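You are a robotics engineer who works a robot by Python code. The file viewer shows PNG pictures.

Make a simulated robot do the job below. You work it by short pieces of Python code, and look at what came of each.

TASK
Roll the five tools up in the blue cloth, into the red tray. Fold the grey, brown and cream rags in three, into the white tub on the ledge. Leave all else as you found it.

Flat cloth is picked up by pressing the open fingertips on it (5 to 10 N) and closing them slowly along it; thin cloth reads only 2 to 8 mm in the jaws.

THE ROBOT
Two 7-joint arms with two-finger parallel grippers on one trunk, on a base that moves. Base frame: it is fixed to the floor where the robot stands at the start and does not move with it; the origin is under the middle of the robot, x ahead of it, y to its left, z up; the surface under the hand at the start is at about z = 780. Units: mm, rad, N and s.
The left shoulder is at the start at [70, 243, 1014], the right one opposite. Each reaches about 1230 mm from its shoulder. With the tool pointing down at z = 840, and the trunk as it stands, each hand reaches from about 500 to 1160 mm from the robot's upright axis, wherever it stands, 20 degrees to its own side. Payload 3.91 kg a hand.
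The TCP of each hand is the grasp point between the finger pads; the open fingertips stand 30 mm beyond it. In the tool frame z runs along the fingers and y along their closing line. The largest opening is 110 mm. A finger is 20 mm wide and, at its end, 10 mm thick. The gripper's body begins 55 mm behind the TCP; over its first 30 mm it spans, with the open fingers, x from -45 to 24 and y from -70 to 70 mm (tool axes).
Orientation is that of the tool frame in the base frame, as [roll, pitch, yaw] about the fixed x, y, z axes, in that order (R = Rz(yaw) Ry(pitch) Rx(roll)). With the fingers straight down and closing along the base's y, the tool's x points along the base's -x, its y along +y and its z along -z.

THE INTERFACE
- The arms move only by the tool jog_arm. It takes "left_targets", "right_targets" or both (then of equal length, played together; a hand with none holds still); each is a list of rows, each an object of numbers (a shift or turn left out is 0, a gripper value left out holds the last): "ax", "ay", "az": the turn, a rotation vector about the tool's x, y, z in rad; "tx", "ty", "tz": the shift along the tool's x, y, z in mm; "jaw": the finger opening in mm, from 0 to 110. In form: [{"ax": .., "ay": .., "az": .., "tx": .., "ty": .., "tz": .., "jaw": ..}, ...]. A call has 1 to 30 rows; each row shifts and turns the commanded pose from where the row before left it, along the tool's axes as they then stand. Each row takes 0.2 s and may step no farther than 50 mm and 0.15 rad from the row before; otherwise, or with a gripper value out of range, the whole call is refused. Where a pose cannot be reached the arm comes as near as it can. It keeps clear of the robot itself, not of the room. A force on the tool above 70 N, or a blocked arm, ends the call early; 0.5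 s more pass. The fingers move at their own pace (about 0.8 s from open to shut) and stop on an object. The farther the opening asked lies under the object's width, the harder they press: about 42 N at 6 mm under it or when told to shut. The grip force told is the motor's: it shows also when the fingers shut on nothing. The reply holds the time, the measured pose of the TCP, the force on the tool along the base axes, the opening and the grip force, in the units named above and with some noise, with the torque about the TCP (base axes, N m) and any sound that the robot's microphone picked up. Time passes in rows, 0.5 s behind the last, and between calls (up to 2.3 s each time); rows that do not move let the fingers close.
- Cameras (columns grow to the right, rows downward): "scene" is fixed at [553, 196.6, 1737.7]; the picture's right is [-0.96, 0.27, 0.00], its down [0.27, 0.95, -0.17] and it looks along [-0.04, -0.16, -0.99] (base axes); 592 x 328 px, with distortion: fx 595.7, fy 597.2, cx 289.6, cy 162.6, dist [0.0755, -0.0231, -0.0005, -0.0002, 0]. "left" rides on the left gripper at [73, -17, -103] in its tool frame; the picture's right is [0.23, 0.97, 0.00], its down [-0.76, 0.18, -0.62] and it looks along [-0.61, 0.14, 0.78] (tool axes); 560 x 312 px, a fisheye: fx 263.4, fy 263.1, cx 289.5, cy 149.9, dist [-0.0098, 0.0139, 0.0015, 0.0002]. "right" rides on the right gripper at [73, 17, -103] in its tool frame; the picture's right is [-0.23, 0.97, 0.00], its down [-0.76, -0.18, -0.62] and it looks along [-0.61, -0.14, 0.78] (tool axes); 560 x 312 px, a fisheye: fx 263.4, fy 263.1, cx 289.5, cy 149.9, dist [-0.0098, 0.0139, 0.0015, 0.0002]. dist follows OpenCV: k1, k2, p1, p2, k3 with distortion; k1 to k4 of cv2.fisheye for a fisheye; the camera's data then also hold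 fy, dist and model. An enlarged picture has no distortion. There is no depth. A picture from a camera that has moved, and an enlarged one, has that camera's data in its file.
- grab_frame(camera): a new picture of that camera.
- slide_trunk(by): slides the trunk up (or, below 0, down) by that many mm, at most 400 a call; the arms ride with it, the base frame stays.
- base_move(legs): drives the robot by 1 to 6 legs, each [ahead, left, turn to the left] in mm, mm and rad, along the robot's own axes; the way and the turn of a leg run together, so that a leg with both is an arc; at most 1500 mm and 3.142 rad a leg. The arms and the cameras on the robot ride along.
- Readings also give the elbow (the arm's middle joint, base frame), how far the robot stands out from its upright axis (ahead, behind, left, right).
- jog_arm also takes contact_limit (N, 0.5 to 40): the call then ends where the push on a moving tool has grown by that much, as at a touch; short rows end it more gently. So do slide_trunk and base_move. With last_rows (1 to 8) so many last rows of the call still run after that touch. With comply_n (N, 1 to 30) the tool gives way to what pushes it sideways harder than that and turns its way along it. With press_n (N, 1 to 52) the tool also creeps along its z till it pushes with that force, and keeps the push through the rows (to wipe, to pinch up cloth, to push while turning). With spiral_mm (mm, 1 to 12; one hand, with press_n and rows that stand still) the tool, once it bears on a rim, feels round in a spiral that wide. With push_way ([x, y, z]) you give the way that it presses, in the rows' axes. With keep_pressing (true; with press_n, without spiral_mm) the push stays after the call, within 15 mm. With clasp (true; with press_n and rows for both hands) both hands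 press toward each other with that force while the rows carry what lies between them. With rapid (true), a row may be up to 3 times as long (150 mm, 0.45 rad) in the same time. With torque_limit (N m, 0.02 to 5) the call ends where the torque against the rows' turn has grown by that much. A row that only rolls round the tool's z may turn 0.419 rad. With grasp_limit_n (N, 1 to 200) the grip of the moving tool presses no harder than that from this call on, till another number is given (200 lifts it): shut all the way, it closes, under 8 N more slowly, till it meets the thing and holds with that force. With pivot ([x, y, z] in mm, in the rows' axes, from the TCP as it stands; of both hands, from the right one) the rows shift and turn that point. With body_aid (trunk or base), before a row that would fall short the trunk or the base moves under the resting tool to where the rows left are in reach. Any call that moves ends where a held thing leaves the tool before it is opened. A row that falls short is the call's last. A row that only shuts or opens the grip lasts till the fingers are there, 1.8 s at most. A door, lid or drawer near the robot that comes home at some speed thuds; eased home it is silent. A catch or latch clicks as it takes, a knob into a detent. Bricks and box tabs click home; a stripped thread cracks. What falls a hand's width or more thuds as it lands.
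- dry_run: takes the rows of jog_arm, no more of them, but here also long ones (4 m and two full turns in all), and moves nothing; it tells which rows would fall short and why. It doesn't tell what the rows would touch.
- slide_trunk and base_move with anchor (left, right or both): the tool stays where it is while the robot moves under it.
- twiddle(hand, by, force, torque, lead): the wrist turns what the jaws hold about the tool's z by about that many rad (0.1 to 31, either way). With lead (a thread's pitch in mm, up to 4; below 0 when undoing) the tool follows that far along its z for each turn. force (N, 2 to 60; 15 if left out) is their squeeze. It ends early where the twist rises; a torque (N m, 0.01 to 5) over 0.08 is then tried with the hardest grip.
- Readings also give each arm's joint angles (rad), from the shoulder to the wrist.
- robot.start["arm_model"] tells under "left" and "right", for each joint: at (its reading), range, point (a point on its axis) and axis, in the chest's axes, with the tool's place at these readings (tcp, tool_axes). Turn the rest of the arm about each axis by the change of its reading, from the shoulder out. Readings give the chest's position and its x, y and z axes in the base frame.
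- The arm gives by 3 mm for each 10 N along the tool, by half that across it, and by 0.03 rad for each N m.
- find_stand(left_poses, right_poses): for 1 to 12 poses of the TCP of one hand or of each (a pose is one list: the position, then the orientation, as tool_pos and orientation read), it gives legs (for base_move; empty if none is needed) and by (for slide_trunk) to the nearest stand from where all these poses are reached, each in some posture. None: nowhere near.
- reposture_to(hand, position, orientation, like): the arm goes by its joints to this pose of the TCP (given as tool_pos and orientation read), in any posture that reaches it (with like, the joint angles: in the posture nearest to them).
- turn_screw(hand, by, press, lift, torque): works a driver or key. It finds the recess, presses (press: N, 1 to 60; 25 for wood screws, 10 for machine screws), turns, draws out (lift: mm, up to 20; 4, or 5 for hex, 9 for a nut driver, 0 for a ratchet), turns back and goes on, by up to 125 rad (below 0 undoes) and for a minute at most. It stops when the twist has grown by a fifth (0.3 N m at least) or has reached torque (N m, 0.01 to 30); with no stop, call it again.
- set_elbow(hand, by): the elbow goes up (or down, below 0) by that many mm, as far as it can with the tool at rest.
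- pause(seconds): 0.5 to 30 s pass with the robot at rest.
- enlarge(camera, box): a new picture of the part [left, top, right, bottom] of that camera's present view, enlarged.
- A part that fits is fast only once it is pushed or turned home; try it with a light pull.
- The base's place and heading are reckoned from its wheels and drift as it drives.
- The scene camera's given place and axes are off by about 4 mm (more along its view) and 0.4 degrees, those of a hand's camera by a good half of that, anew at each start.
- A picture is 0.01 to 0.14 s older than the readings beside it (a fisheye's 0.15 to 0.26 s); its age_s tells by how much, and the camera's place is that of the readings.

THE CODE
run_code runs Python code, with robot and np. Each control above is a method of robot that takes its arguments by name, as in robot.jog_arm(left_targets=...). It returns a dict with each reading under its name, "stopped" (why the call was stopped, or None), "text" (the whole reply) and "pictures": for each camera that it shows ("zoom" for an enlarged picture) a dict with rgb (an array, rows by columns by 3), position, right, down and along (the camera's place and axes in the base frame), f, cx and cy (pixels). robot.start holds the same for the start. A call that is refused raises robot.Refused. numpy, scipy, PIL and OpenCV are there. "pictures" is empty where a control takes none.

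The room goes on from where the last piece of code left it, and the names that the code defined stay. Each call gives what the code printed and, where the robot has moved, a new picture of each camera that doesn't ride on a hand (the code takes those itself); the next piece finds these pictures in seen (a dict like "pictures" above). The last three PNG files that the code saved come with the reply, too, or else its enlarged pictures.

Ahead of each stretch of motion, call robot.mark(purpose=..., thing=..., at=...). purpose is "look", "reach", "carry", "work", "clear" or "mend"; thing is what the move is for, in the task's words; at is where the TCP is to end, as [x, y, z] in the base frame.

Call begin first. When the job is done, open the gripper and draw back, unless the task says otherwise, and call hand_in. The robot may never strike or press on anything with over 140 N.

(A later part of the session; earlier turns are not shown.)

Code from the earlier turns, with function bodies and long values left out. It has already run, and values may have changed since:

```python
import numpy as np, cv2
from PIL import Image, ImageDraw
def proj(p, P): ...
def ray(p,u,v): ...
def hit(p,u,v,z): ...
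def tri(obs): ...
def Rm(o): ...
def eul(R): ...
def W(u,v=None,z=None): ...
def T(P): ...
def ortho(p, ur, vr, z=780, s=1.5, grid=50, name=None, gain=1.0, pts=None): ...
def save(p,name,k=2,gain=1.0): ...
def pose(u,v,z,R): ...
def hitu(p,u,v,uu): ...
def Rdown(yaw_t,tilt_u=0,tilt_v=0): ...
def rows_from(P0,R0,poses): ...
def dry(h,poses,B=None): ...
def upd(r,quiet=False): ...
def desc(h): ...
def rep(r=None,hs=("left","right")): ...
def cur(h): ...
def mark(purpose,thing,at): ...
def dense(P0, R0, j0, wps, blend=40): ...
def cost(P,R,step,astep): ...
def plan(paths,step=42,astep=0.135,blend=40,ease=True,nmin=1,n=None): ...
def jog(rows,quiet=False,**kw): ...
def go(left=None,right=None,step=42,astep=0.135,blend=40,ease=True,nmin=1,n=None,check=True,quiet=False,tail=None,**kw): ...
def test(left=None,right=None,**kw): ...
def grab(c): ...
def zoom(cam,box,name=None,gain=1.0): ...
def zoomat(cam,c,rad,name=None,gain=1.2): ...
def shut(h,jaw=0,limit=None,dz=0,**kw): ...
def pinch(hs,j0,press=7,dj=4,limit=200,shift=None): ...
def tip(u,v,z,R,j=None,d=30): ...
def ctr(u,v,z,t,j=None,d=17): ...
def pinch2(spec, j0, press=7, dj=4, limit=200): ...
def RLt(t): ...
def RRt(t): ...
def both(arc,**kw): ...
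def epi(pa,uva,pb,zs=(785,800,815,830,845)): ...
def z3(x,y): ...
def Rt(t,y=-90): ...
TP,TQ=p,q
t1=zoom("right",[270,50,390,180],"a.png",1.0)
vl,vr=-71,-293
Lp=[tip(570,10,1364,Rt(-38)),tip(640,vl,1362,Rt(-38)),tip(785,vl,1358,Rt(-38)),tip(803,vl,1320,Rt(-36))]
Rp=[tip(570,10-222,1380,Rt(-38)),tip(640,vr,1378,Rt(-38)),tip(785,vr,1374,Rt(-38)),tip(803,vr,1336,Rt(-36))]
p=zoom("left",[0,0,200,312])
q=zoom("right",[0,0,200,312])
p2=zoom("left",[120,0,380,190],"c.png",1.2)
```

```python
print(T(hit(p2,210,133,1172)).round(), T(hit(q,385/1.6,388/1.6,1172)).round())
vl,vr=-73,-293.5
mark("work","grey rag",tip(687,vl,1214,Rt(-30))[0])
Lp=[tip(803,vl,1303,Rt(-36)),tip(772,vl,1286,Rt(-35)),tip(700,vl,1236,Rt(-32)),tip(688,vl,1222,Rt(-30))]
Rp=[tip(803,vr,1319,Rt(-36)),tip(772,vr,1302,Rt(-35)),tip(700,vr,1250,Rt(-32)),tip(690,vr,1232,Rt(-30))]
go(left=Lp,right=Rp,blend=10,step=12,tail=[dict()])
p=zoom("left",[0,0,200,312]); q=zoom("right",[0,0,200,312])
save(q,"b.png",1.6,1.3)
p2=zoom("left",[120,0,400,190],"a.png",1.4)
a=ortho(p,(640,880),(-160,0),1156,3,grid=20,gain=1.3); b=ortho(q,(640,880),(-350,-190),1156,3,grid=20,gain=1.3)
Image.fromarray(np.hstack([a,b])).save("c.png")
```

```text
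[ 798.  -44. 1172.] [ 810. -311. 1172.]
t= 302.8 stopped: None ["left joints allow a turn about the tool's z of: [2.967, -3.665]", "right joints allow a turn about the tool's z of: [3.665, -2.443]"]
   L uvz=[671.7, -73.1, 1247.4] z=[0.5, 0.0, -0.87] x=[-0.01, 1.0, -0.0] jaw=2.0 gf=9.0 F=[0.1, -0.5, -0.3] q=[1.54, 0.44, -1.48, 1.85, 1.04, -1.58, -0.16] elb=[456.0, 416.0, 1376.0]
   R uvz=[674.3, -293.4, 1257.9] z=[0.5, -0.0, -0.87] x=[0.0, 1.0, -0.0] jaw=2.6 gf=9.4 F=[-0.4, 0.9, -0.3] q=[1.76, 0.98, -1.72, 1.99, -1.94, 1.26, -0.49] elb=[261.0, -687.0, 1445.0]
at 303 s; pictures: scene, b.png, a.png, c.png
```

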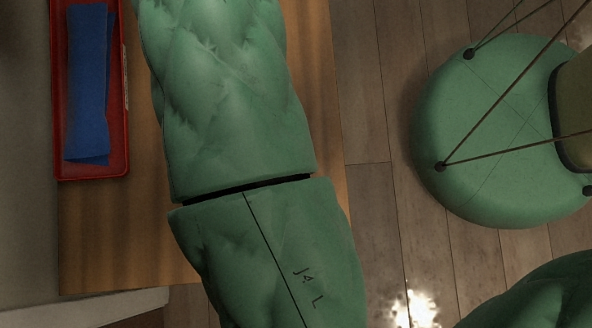

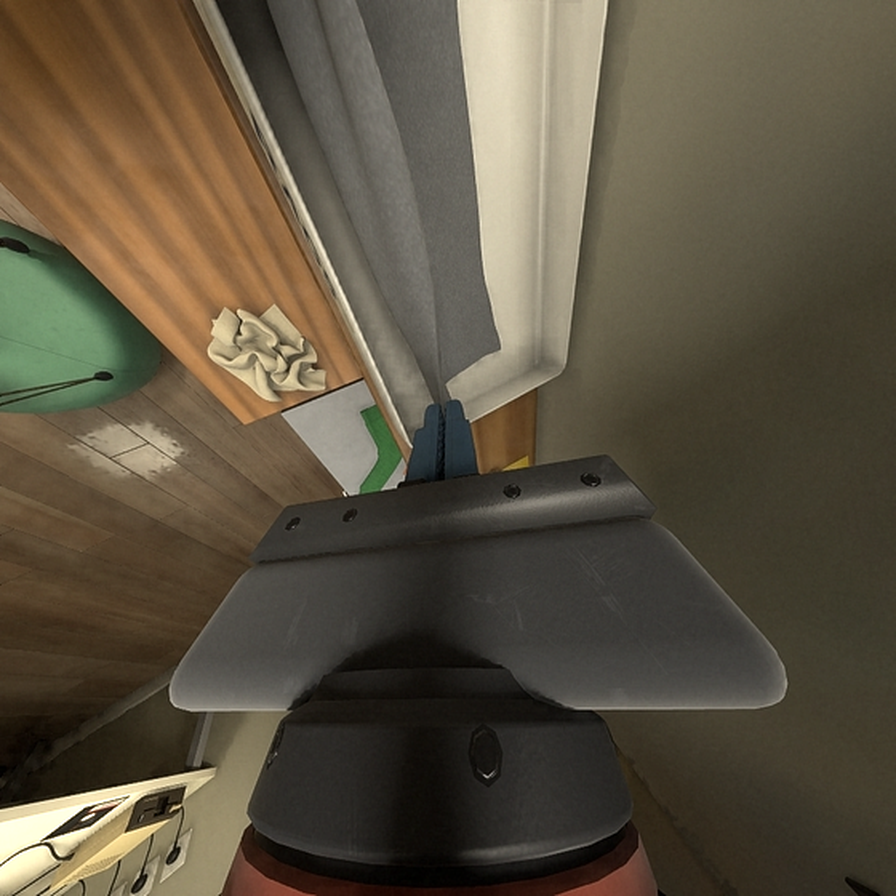

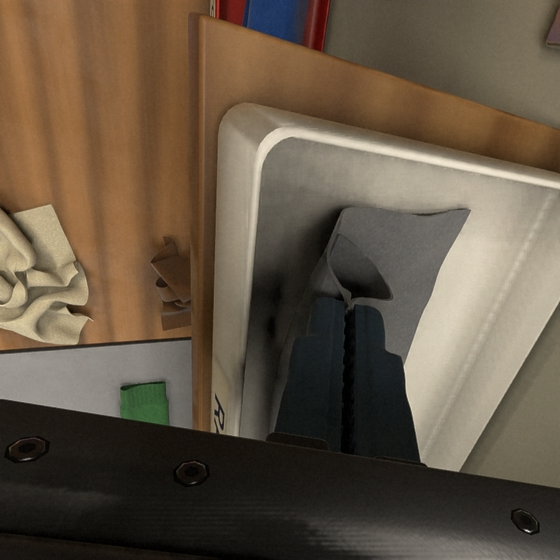

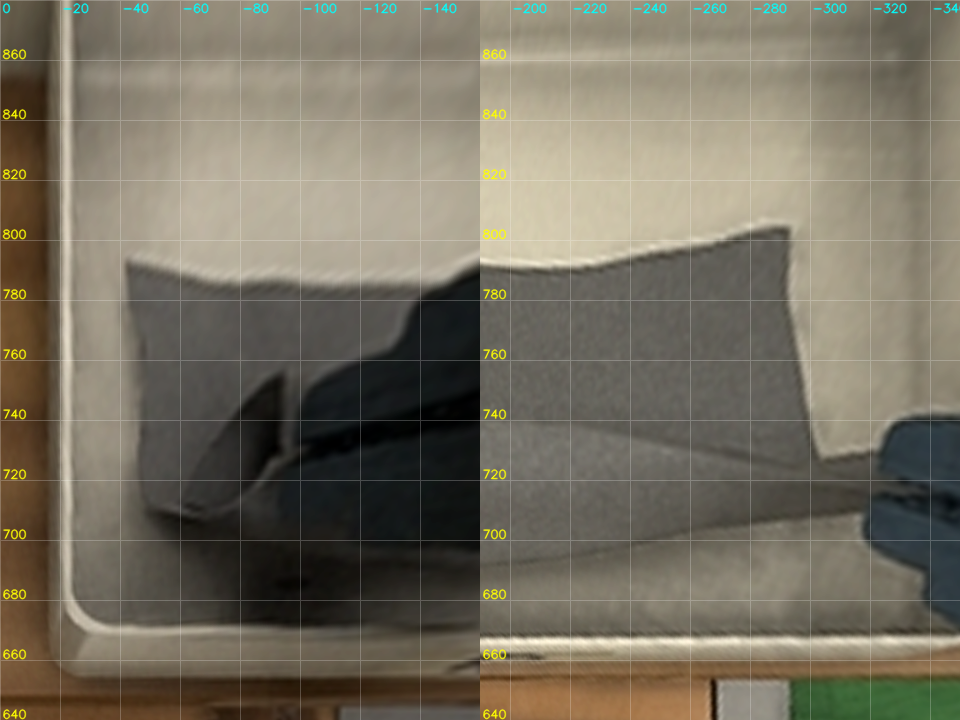

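```python
mark("work","grey rag",tip(780,vl,1165,Rt(0))[0])
Lp=[tip(708,vl,1219,Rt(-28)),tip(718,vl,1208,Rt(-25)),tip(742,vl,1204,Rt(-18)),tip(762,vl,1190,Rt(-10)),tip(776,vl,1174,Rt(-3)),tip(781,vl,1166,Rt(0))]
Rp=[tip(716,vr,1226,Rt(-28)),tip(726,vr,1211,Rt(-25)),tip(750,vr,1207,Rt(-18)),tip(772,vr,1192,Rt(-10)),tip(786,vr,1175,Rt(-3)),tip(791,vr,1166,Rt(0))]
go(left=Lp,right=Rp,blend=5,step=8,astep=0.06,tail=[dict()])
p=zoom("left",[0,0,200,312]); q=zoom("right",[0,0,200,312])
save(q,"b.png",1.6,1.3)
p2=zoom("left",[120,0,400,190],"a.png",1.4)
a=ortho(p,(640,880),(-160,0),1158,3,grid=20,gain=1.3); b=ortho(q,(640,880),(-350,-190),1158,3,grid=20,gain=1.3)
Image.fromarray(np.hstack([a,b])).save("c.png")
```

```text
t= 307.1 stopped: None ["left joints allow a turn about the tool's z of: [2.269, -3.665]", "right joints allow a turn about the tool's z of: [3.84, -2.094]"]
   L uvz=[781.6, -73.2, 1197.3] z=[0.01, 0.0, -1.0] x=[0.01, 1.0, 0.0] jaw=2.0 gf=9.2 F=[0.0, -0.7, -0.1] q=[1.49, 0.28, -1.41, 1.31, 1.44, -1.67, -0.55] elb=[478.0, 337.0, 1347.0]
   R uvz=[791.3, -293.7, 1196.7] z=[0.0, -0.0, -1.0] x=[-0.0, 1.0, -0.0] jaw=2.8 gf=9.5 F=[-0.5, 0.8, 0.3] q=[1.69, 0.7, -1.73, 1.43, -1.48, 1.5, -0.87] elb=[369.0, -582.0, 1429.0]
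at 307 s; pictures: scene, b.png, a.png, c.png
```

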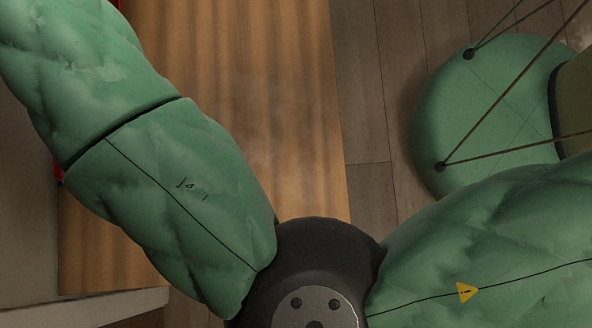

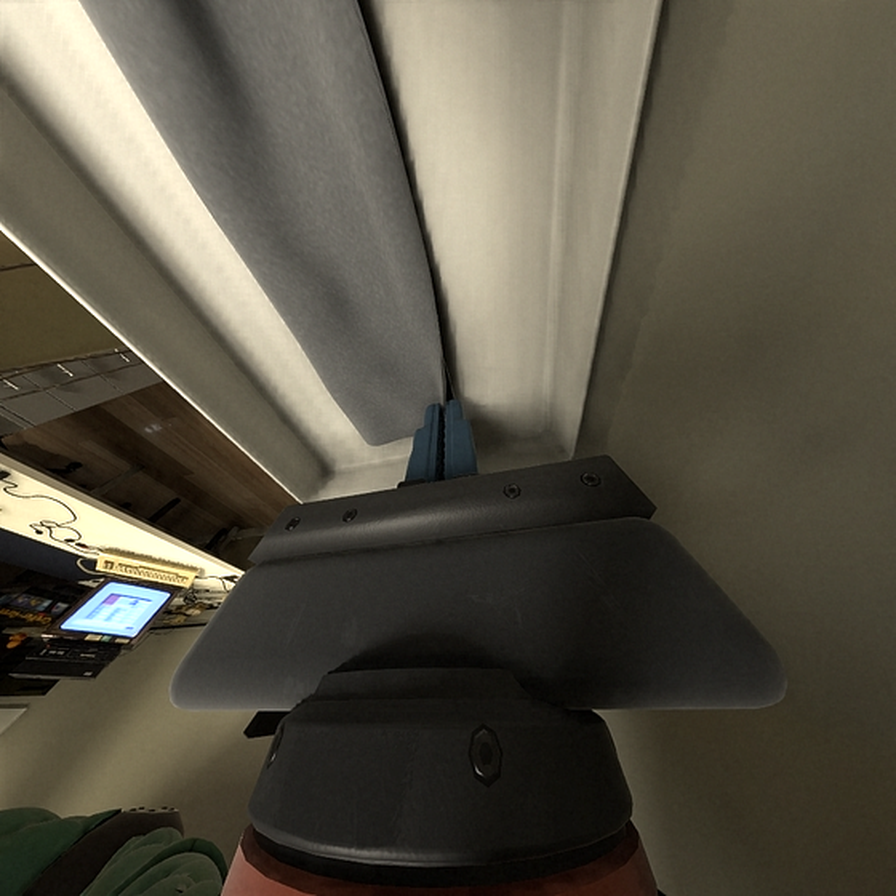

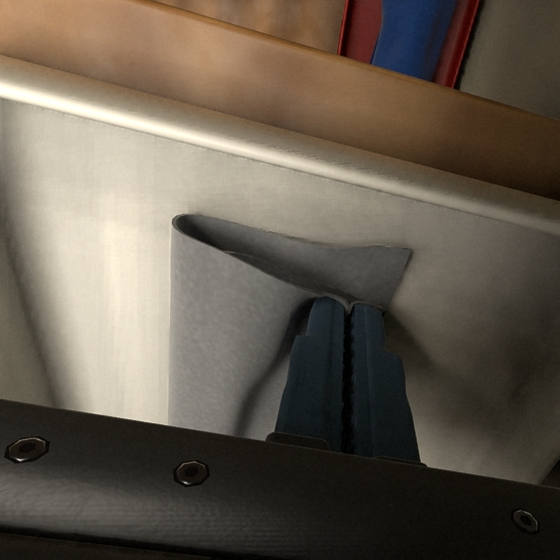

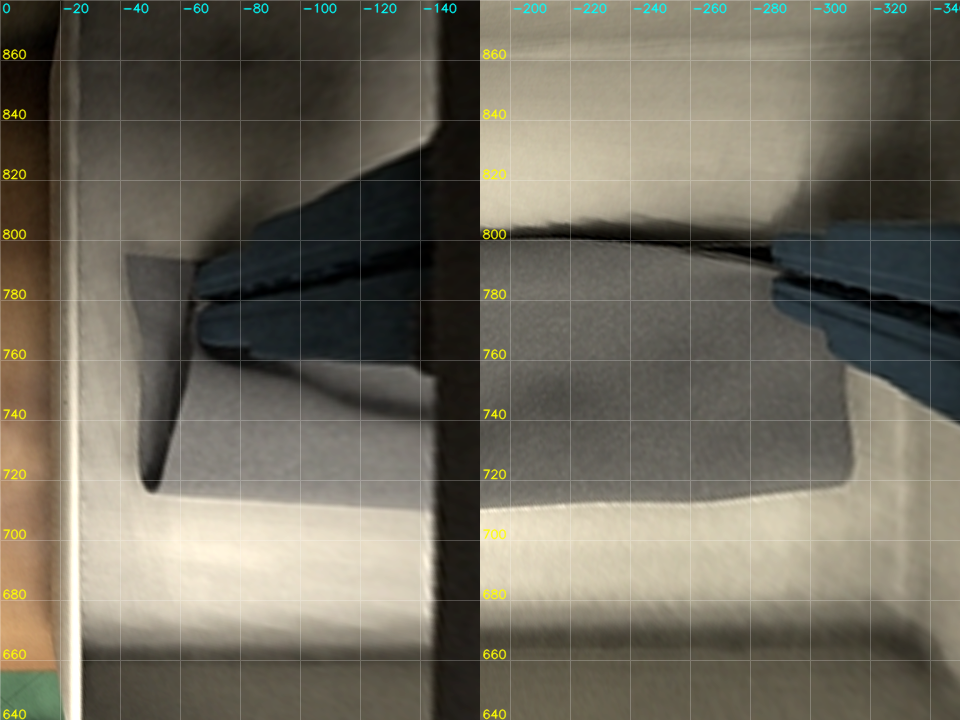

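```python
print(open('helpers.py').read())
rep()
pl=grab("left"); pr=grab("right")
save(pl,"l.png",2,1.0); save(pr,"r.png",2,1.0)
```

```text
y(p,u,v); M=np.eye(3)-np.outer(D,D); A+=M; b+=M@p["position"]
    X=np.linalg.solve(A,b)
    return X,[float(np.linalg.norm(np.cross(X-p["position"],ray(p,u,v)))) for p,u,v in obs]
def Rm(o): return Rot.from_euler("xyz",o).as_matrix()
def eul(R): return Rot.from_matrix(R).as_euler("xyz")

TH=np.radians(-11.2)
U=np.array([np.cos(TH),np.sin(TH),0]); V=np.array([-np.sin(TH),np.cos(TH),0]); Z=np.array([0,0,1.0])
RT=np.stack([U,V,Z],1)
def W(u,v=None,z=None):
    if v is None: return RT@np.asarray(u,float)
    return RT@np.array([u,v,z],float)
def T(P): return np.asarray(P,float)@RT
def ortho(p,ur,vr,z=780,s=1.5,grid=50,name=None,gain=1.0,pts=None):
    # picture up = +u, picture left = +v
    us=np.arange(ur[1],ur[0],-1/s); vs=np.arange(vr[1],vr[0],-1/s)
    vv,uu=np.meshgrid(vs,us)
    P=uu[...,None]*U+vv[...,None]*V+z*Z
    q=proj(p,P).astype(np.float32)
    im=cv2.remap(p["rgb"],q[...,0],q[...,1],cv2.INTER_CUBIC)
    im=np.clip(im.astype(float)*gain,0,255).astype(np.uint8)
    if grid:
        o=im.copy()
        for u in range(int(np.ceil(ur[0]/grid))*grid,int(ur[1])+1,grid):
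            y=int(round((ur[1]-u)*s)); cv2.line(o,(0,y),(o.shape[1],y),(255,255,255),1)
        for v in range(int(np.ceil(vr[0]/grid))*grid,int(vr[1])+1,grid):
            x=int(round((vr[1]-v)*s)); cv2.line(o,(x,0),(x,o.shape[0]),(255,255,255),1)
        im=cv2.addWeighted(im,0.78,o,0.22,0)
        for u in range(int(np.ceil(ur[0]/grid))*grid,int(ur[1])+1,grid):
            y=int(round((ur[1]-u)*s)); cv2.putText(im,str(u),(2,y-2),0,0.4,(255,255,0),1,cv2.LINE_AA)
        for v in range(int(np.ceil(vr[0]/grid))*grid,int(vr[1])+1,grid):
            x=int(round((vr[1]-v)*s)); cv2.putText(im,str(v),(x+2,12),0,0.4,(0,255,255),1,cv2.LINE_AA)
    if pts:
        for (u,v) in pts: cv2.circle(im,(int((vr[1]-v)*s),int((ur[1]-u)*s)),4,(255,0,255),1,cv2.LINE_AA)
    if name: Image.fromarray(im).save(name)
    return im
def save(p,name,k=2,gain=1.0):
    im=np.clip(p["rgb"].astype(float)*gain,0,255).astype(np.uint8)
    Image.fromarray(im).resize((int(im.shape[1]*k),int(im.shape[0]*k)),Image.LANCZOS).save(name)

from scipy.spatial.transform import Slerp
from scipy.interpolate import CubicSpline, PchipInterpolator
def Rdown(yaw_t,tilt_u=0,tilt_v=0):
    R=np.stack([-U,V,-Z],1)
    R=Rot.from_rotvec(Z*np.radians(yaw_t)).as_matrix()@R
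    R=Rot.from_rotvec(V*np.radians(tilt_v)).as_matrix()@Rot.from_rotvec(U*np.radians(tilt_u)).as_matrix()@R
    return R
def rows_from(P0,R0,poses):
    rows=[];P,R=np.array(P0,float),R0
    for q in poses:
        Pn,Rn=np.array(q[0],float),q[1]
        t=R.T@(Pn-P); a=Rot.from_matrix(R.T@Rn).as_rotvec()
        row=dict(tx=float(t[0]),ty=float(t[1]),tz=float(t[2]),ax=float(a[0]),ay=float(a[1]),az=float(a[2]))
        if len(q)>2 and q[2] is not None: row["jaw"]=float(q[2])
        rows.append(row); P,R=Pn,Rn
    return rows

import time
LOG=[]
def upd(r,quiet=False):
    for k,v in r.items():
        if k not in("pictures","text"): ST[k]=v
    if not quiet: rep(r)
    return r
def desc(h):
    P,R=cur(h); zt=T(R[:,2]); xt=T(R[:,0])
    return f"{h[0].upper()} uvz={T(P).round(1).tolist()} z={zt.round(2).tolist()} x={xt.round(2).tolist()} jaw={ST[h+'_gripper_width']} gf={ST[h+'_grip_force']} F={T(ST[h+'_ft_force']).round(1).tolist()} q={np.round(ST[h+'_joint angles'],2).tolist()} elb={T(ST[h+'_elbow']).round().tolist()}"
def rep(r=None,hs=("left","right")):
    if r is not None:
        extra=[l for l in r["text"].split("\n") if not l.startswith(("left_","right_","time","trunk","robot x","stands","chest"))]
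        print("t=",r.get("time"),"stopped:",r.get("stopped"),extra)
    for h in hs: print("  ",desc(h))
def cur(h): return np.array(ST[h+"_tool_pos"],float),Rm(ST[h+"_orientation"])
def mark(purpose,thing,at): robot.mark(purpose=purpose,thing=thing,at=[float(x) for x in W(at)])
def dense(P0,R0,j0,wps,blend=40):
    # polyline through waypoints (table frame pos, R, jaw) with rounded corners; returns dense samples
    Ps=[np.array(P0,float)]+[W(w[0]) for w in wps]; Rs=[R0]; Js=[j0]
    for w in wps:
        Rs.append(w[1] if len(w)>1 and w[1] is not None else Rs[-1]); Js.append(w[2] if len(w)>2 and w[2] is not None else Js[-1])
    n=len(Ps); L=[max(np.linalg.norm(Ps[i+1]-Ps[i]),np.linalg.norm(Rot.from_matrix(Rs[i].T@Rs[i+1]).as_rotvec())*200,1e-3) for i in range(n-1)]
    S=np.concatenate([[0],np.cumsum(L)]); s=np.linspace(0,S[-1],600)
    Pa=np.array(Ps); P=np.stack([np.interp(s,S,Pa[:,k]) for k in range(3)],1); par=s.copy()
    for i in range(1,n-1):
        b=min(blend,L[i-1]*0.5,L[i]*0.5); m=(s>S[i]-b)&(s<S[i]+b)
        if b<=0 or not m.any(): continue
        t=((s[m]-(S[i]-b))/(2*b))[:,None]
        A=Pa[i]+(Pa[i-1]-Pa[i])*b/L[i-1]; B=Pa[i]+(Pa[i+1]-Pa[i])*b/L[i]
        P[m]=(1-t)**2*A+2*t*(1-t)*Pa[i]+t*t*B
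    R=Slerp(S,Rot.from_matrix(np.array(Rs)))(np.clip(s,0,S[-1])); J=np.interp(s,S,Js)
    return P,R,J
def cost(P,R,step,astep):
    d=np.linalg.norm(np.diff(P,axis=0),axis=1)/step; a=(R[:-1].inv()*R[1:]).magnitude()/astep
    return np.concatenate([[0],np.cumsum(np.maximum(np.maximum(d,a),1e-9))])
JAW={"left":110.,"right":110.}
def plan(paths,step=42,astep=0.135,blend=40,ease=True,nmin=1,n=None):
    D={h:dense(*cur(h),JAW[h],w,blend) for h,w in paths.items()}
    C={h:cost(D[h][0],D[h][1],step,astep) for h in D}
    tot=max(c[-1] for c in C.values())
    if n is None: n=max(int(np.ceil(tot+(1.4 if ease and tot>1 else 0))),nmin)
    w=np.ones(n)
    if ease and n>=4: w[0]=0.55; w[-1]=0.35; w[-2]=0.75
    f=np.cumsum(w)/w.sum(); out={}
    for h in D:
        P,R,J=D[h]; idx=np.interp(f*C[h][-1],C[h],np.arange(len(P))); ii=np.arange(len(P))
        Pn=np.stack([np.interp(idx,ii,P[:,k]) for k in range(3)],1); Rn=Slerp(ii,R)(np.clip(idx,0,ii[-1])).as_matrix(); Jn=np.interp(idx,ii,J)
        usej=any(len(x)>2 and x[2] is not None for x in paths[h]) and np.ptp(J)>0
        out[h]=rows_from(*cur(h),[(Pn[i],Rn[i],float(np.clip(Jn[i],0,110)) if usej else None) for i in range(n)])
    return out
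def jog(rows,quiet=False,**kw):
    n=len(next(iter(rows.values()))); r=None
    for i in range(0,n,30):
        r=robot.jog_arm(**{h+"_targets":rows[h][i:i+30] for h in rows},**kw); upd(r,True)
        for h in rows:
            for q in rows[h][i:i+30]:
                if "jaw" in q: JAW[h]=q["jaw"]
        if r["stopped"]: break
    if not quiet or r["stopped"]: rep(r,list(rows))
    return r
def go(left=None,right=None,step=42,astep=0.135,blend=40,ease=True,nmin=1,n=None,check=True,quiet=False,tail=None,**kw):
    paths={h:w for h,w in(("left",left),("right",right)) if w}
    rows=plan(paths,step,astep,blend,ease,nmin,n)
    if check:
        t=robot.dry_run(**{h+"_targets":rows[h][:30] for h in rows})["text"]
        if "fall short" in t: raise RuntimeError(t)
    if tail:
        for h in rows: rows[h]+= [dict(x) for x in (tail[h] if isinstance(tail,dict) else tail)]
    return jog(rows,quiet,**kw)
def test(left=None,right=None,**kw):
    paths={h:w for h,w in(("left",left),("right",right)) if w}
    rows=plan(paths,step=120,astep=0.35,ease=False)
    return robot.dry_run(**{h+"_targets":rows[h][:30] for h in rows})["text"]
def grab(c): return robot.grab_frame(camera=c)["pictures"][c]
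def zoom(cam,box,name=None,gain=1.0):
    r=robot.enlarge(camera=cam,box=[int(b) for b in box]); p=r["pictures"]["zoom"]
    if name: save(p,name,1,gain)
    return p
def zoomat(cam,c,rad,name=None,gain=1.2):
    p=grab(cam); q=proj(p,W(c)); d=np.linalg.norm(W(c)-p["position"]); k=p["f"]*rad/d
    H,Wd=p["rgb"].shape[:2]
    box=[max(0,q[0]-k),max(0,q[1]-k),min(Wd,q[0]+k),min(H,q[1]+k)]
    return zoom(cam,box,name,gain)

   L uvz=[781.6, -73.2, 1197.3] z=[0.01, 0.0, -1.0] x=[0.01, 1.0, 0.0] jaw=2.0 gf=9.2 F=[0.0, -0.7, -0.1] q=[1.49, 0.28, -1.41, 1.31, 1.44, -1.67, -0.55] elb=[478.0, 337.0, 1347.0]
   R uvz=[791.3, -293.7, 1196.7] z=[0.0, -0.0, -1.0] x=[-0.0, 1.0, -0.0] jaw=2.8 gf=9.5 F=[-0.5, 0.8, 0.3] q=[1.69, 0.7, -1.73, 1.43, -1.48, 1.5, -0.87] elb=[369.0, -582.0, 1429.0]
at 307 s; pictures: l.png, r.png
```

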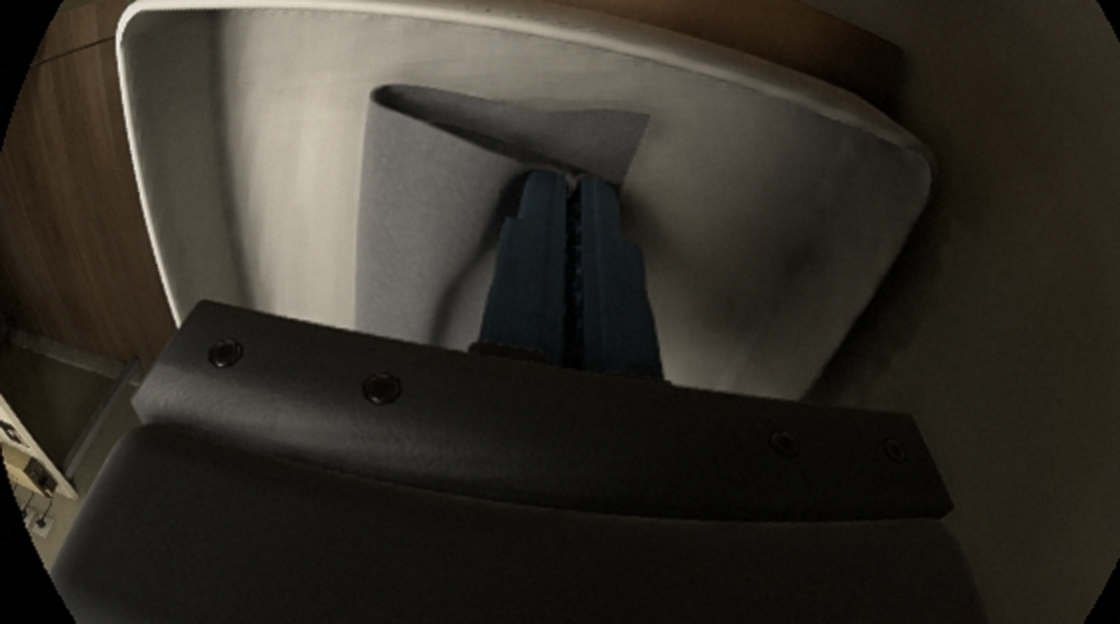

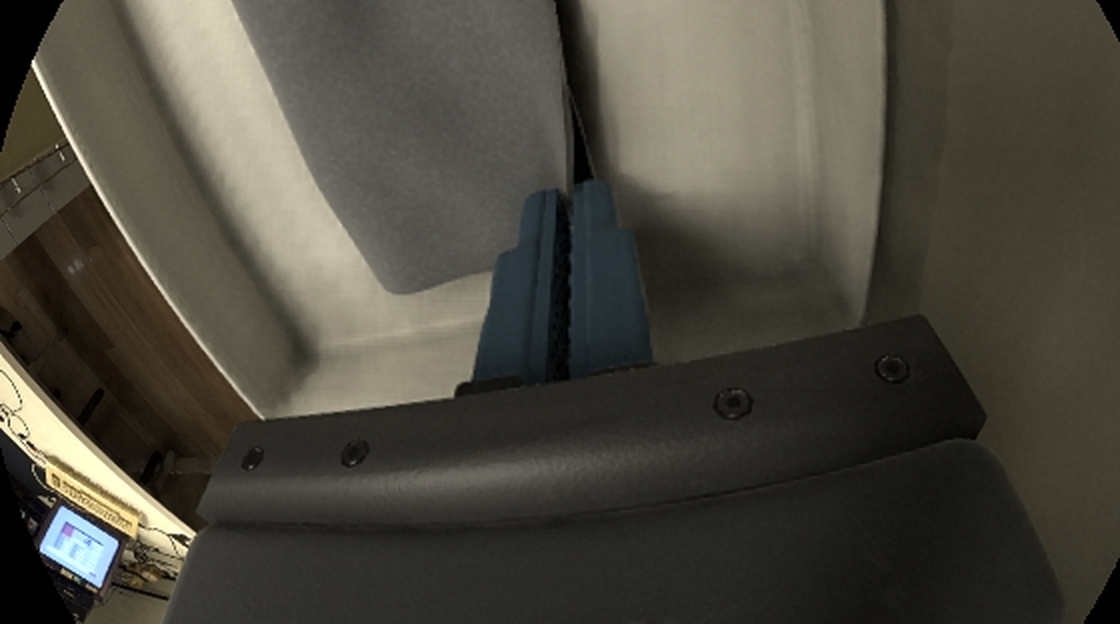

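```python
mark("clear","grey rag",(740,-73,1290))
Lw=[tip(790,-73,1167,Rt(-6),20),tip(797,-73,1170,Rt(-9),22)]
Rw=[tip(799,-293.7,1167,Rt(-6),20),tip(805,-293.7,1170,Rt(-9),22)]
go(left=Lw,right=Rw,n=6,blend=4,ease=False)
Lw=[tip(800,-73,1195,Rt(-11),22),tip(760,-73,1262,Rt(-15),22)]
Rw=[tip(807,-293.7,1195,Rt(-11),22),tip(760,-293.7,1262,Rt(-15),22)]
go(left=Lw,right=Rw,step=25,blend=15)
pl=grab("left"); pr=grab("right")
save(pl,"l.png",2,1.0); save(pr,"r.png",2,1.0)
```

```text
t= 308.8 stopped: None ["left joints allow a turn about the tool's z of: [2.443, -3.84]", "right joints allow a turn about the tool's z of: [3.84, -2.094]"]
   L uvz=[792.4, -73.0, 1199.3] z=[0.15, -0.0, -0.99] x=[-0.0, 1.0, -0.0] jaw=23.2 gf=0.0 F=[0.0, -0.2, -0.2] q=[1.5, 0.3, -1.44, 1.36, 1.35, -1.58, -0.51] elb=[475.0, 349.0, 1355.0]
   R uvz=[799.7, -292.8, 1200.1] z=[0.16, -0.0, -0.99] x=[0.0, 1.0, 0.0] jaw=20.4 gf=0.0 F=[-0.6, 0.3, -0.2] q=[1.7, 0.73, -1.74, 1.49, -1.59, 1.37, -0.82] elb=[359.0, -596.0, 1433.0]
t= 310.5 stopped: None ["left joints allow a turn about the tool's z of: [2.443, -3.665]", "right joints allow a turn about the tool's z of: [3.665, -2.094]"]
   L uvz=[752.4, -73.5, 1290.8] z=[0.26, 0.0, -0.97] x=[-0.0, 1.0, 0.0] jaw=23.2 gf=0.0 F=[0.1, -0.3, 0.0] q=[1.58, 0.35, -1.4, 1.52, 1.32, -1.63, -0.41] elb=[470.0, 373.0, 1400.0]
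   R uvz=[753.0, -294.2, 1290.2] z=[0.26, 0.0, -0.97] x=[-0.0, 1.0, 0.0] jaw=20.4 gf=0.1 F=[-0.1, 0.7, -0.1] q=[1.78, 0.82, -1.7, 1.67, -1.62, 1.4, -0.74] elb=[321.0, -632.0, 1470.0]
at 310 s; pictures: scene, l.png, r.png
```

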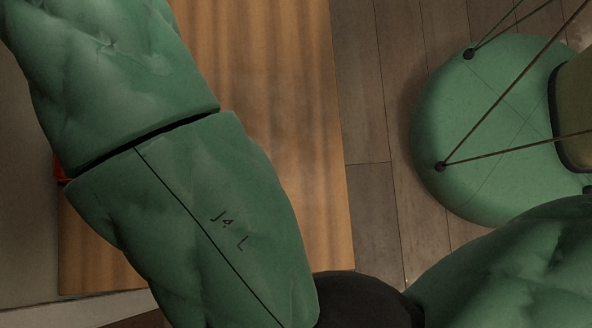

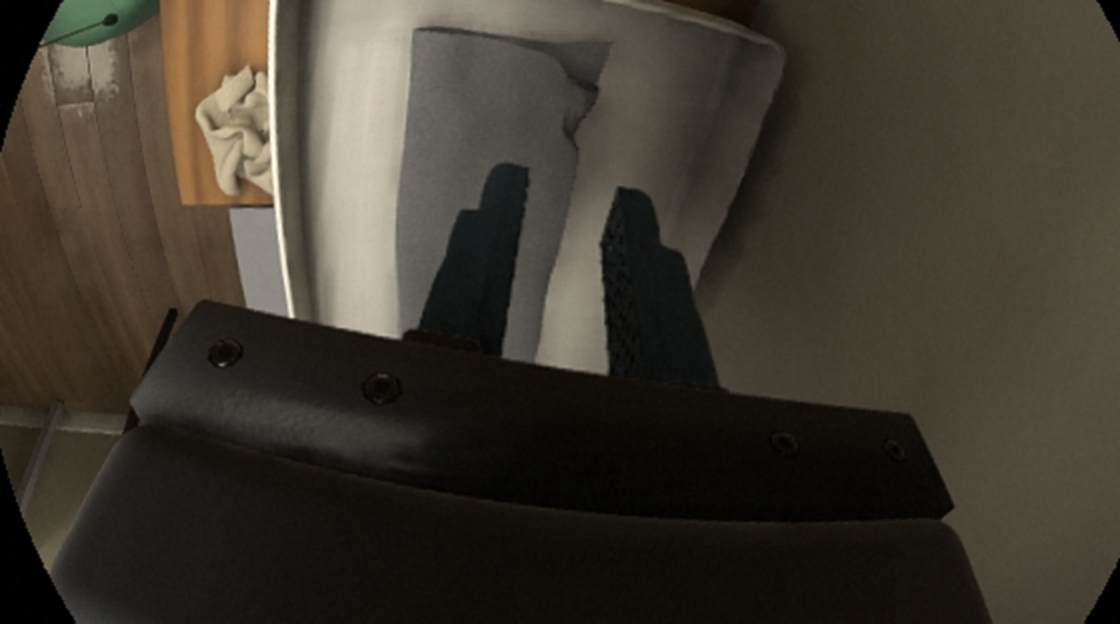

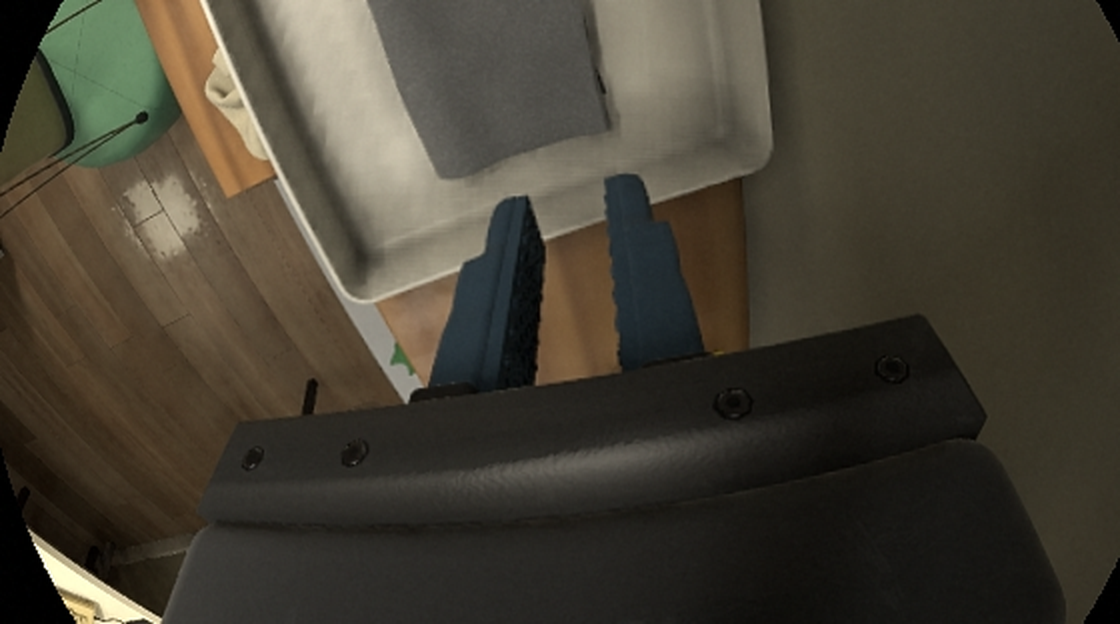

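```python
a=ortho(pl,(640,880),(-350,0),z=1160,s=2.2,grid=20,gain=1.3)
b=ortho(pr,(640,880),(-350,0),z=1160,s=2.2,grid=20,gain=1.2)
Image.fromarray(np.vstack([a,b])).save("o.png")
zoomat("left",(770,-80,1160),70,"z1.png",1.5)
zoomat("left",(520,-260,790),120,"z2.png",1.2)
```

```text
at 310 s; pictures: o.png, z1.png, z2.png
```

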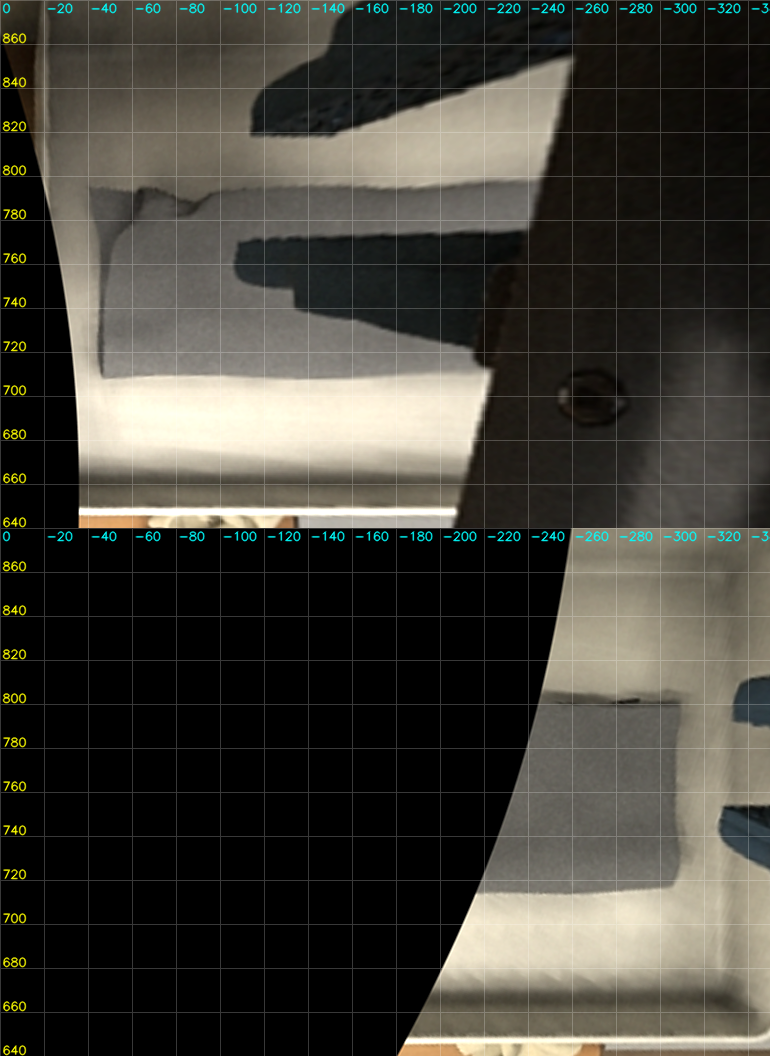

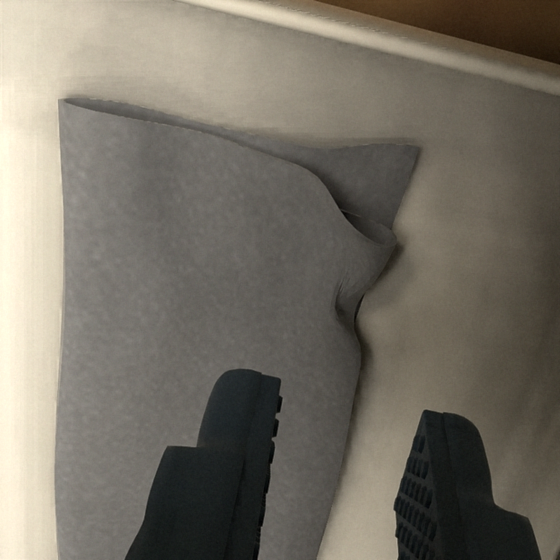

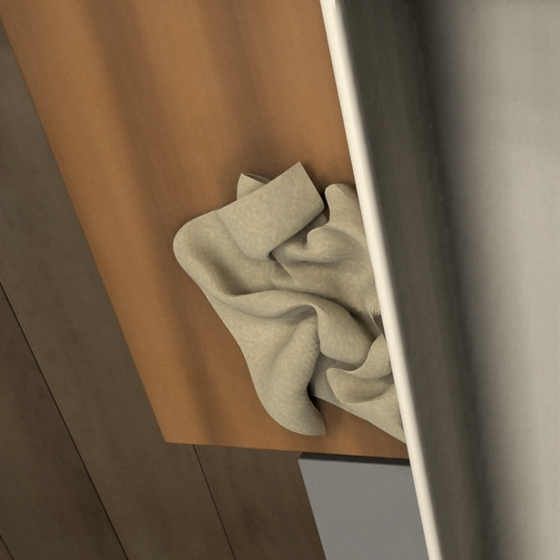

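```python
mark("reach","brown rag",(575,-280,930))
Lw=[tip(575,-60,1275,Rt(-20),40)]
Rw=[tip(575,-280,1275,Rt(-20),40)]
go(left=Lw,right=Rw)
upd(robot.slide_trunk(by=-370))
pl=grab("left"); pr=grab("right")
save(pl,"l.png",2,1.2); save(pr,"r.png",2,1.2)
zoomat("right",(775,-275,790),130,"z1.png",1.8)
```

```text
t= 312.1 stopped: None ["left joints allow a turn about the tool's z of: [2.967, -3.142]", "right joints allow a turn about the tool's z of: [3.491, -2.443]"]
   L uvz=[564.1, -59.4, 1302.9] z=[0.35, -0.0, -0.94] x=[-0.0, 1.0, -0.0] jaw=38.8 gf=0.1 F=[0.2, -0.6, -0.4] q=[1.59, 0.47, -1.38, 2.02, 1.3, -1.73, -0.06] elb=[449.0, 435.0, 1399.0]
   R uvz=[563.8, -280.1, 1303.5] z=[0.34, -0.0, -0.94] x=[0.0, 1.0, -0.0] jaw=38.2 gf=0.1 F=[-0.5, 0.8, -0.2] q=[1.85, 1.03, -1.68, 2.16, -1.7, 1.45, -0.45] elb=[229.0, -706.0, 1466.0]
t= 317.2 stopped: None []
   L uvz=[564.1, -59.0, 933.8] z=[0.34, 0.0, -0.94] x=[0.0, 1.0, 0.0] jaw=38.8 gf=0.1 F=[0.5, -0.3, -0.2] q=[1.59, 0.47, -1.39, 2.01, 1.31, -1.73, -0.06] elb=[449.0, 435.0, 1031.0]
   R uvz=[563.3, -279.1, 934.4] z=[0.34, -0.0, -0.94] x=[0.0, 1.0, -0.0] jaw=38.2 gf=0.0 F=[-0.4, 0.4, 0.0] q=[1.86, 1.03, -1.68, 2.15, -1.7, 1.44, -0.45] elb=[230.0, -705.0, 1098.0]
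at 317 s; pictures: scene, l.png, r.png, z1.png
```

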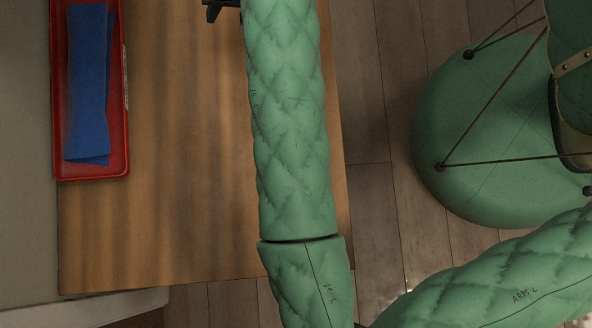

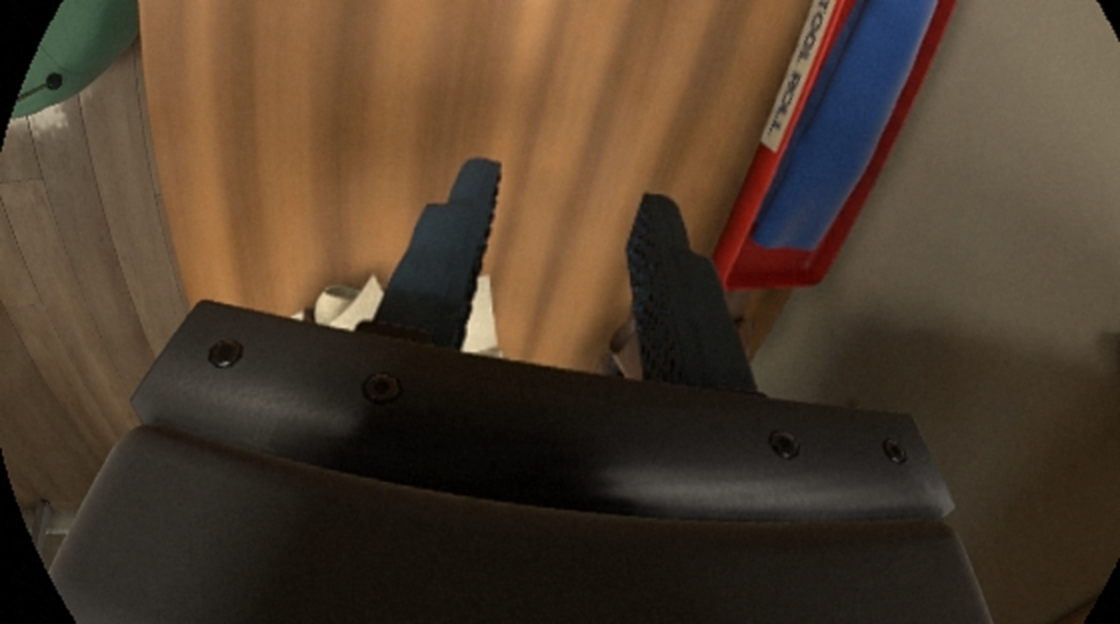

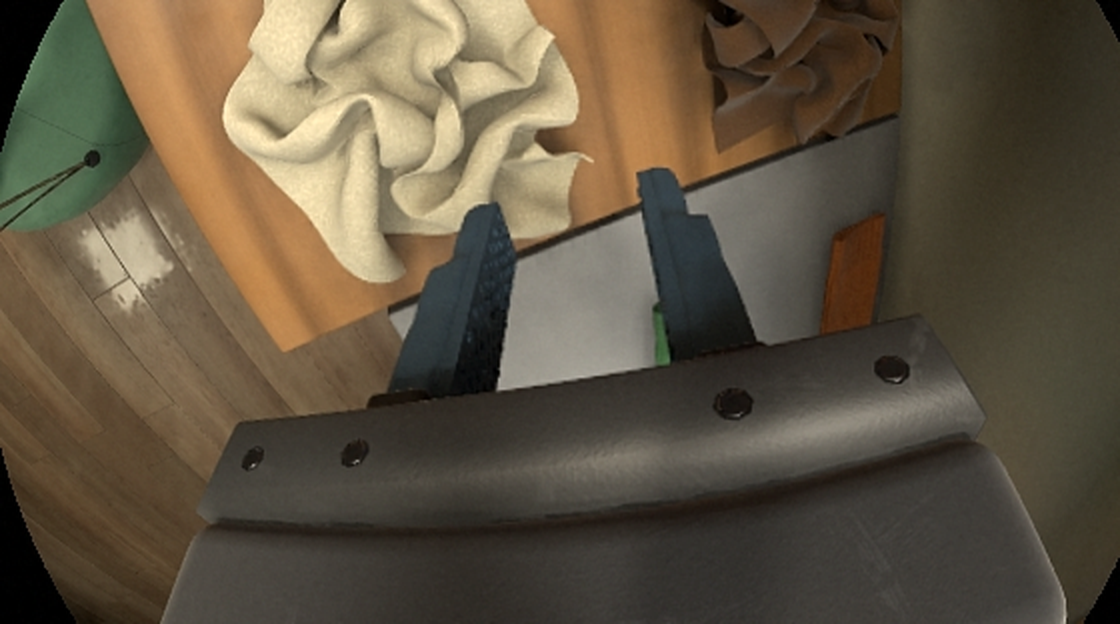

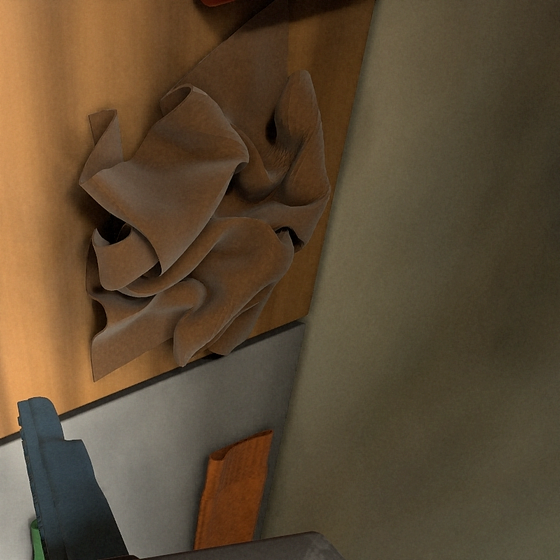

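```python
zb=zoomat("right",(765,-270,790),105,None,1.8)
save(zb,"z1.png",2,2.2)
zb2=zoomat("right",(775,-265,790),140,None,1.8)
ortho(zb2,(660,880),(-370,-160),z=783,s=4,grid=20,name="o.png",gain=2.0)
zc=zoom("right",[90,0,310,160],"z2.png",1.0)
BR1=(zb,zb2); CR1=(zc,pr)
```

```text
at 317 s; pictures: z1.png, o.png, z2.png
```

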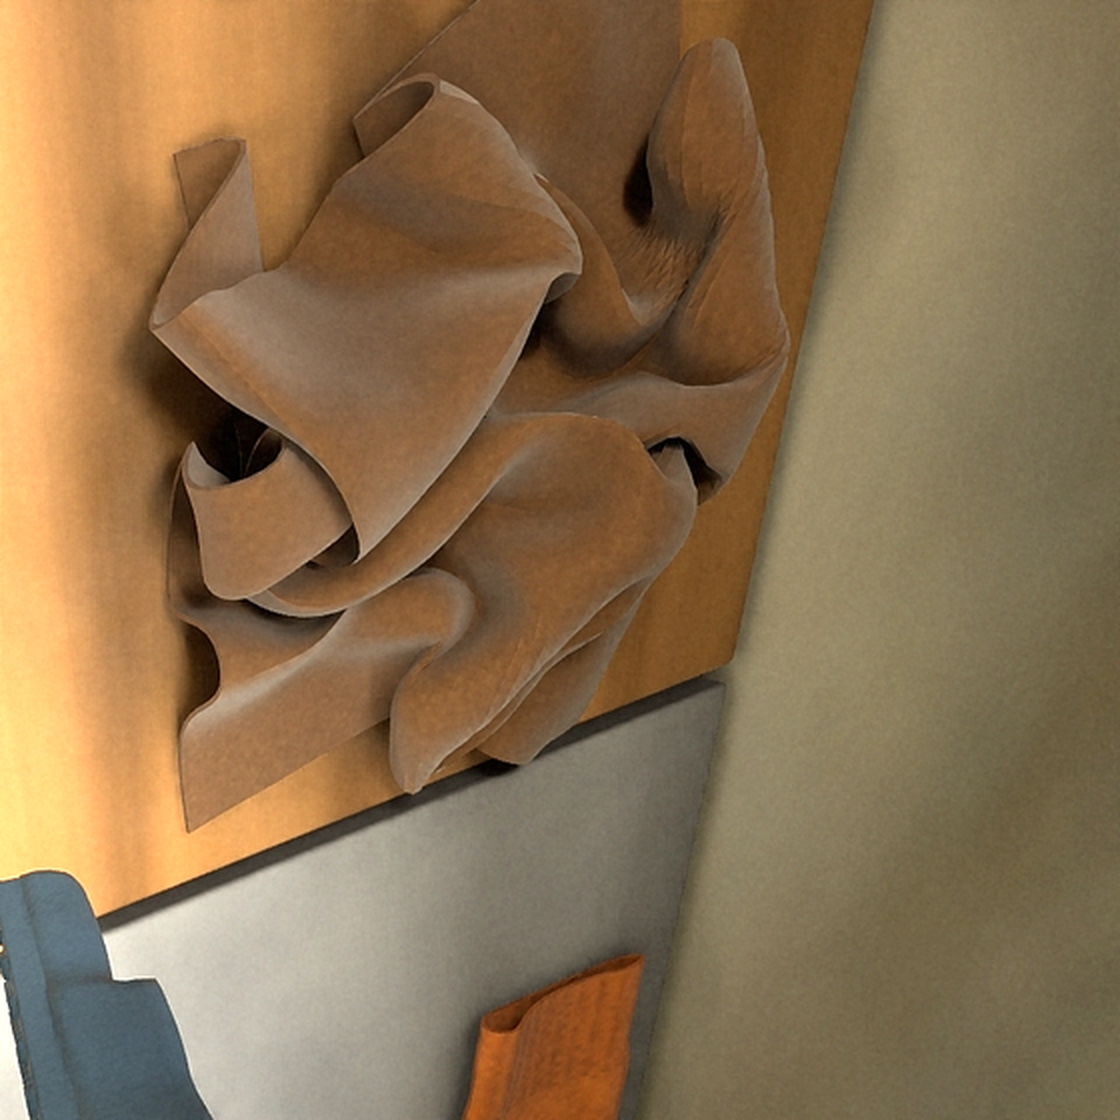

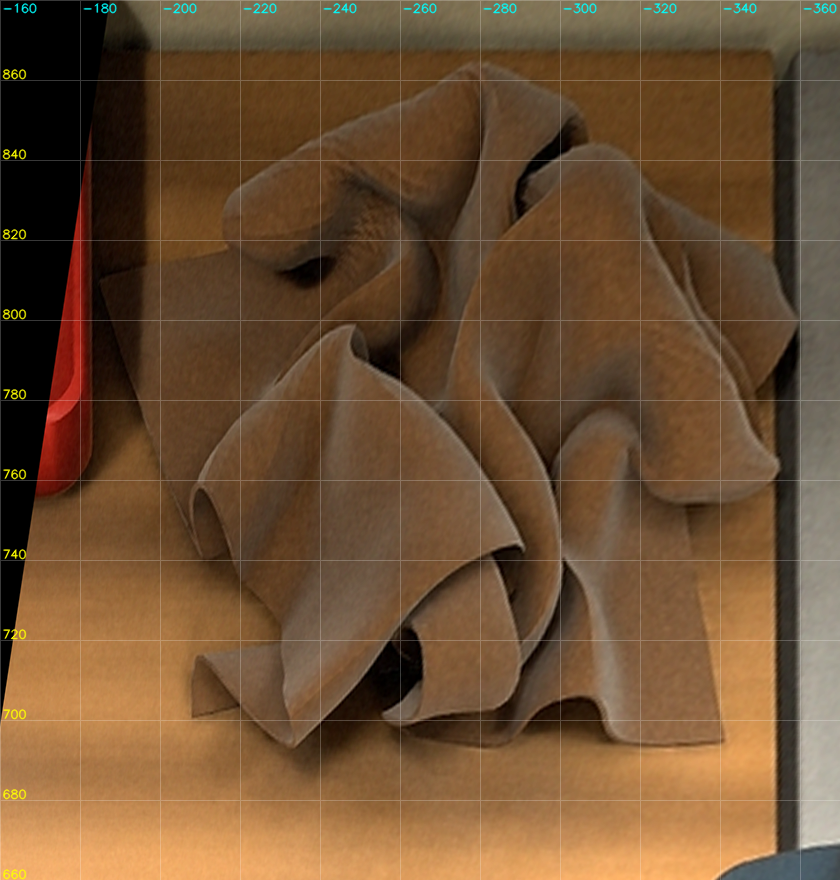

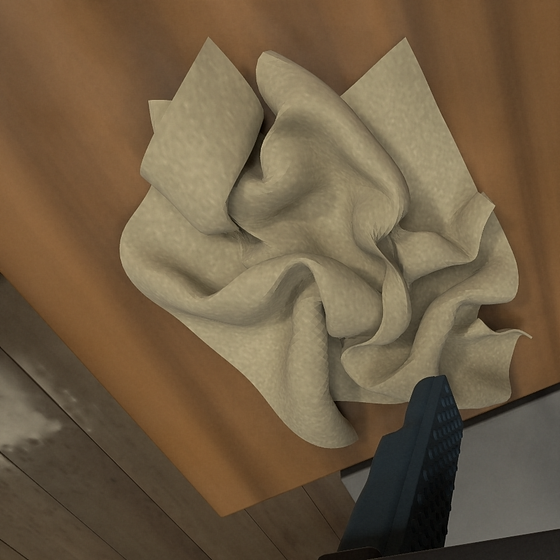

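```python
import inspect
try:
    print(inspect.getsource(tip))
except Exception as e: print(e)
RA=Rdown(-73); RD=Rdown(-172)
Lw=[tip(680,-125,848,Rdown(-82,0,-12),34),tip(792,-205,832,RA,28)]
Rw=[tip(645,-305,850,Rdown(-135,0,-12),30),tip(711,-322,832,RD,24)]
print(test(left=Lw,right=Rw))
print(test(left=Lw+[tip(794,-207,783,RA,28)],right=Rw+[tip(711,-322,783,RD,24)]))
import dis
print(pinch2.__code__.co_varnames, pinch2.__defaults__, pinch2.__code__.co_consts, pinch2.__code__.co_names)
```

```text
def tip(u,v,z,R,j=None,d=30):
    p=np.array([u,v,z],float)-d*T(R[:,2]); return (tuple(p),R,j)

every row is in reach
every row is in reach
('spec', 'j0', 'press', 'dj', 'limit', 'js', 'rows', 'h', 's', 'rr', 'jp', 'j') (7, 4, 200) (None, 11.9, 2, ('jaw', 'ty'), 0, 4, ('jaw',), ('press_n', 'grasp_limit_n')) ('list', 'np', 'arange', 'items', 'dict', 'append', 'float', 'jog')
at 317 s; pictures: scene
```

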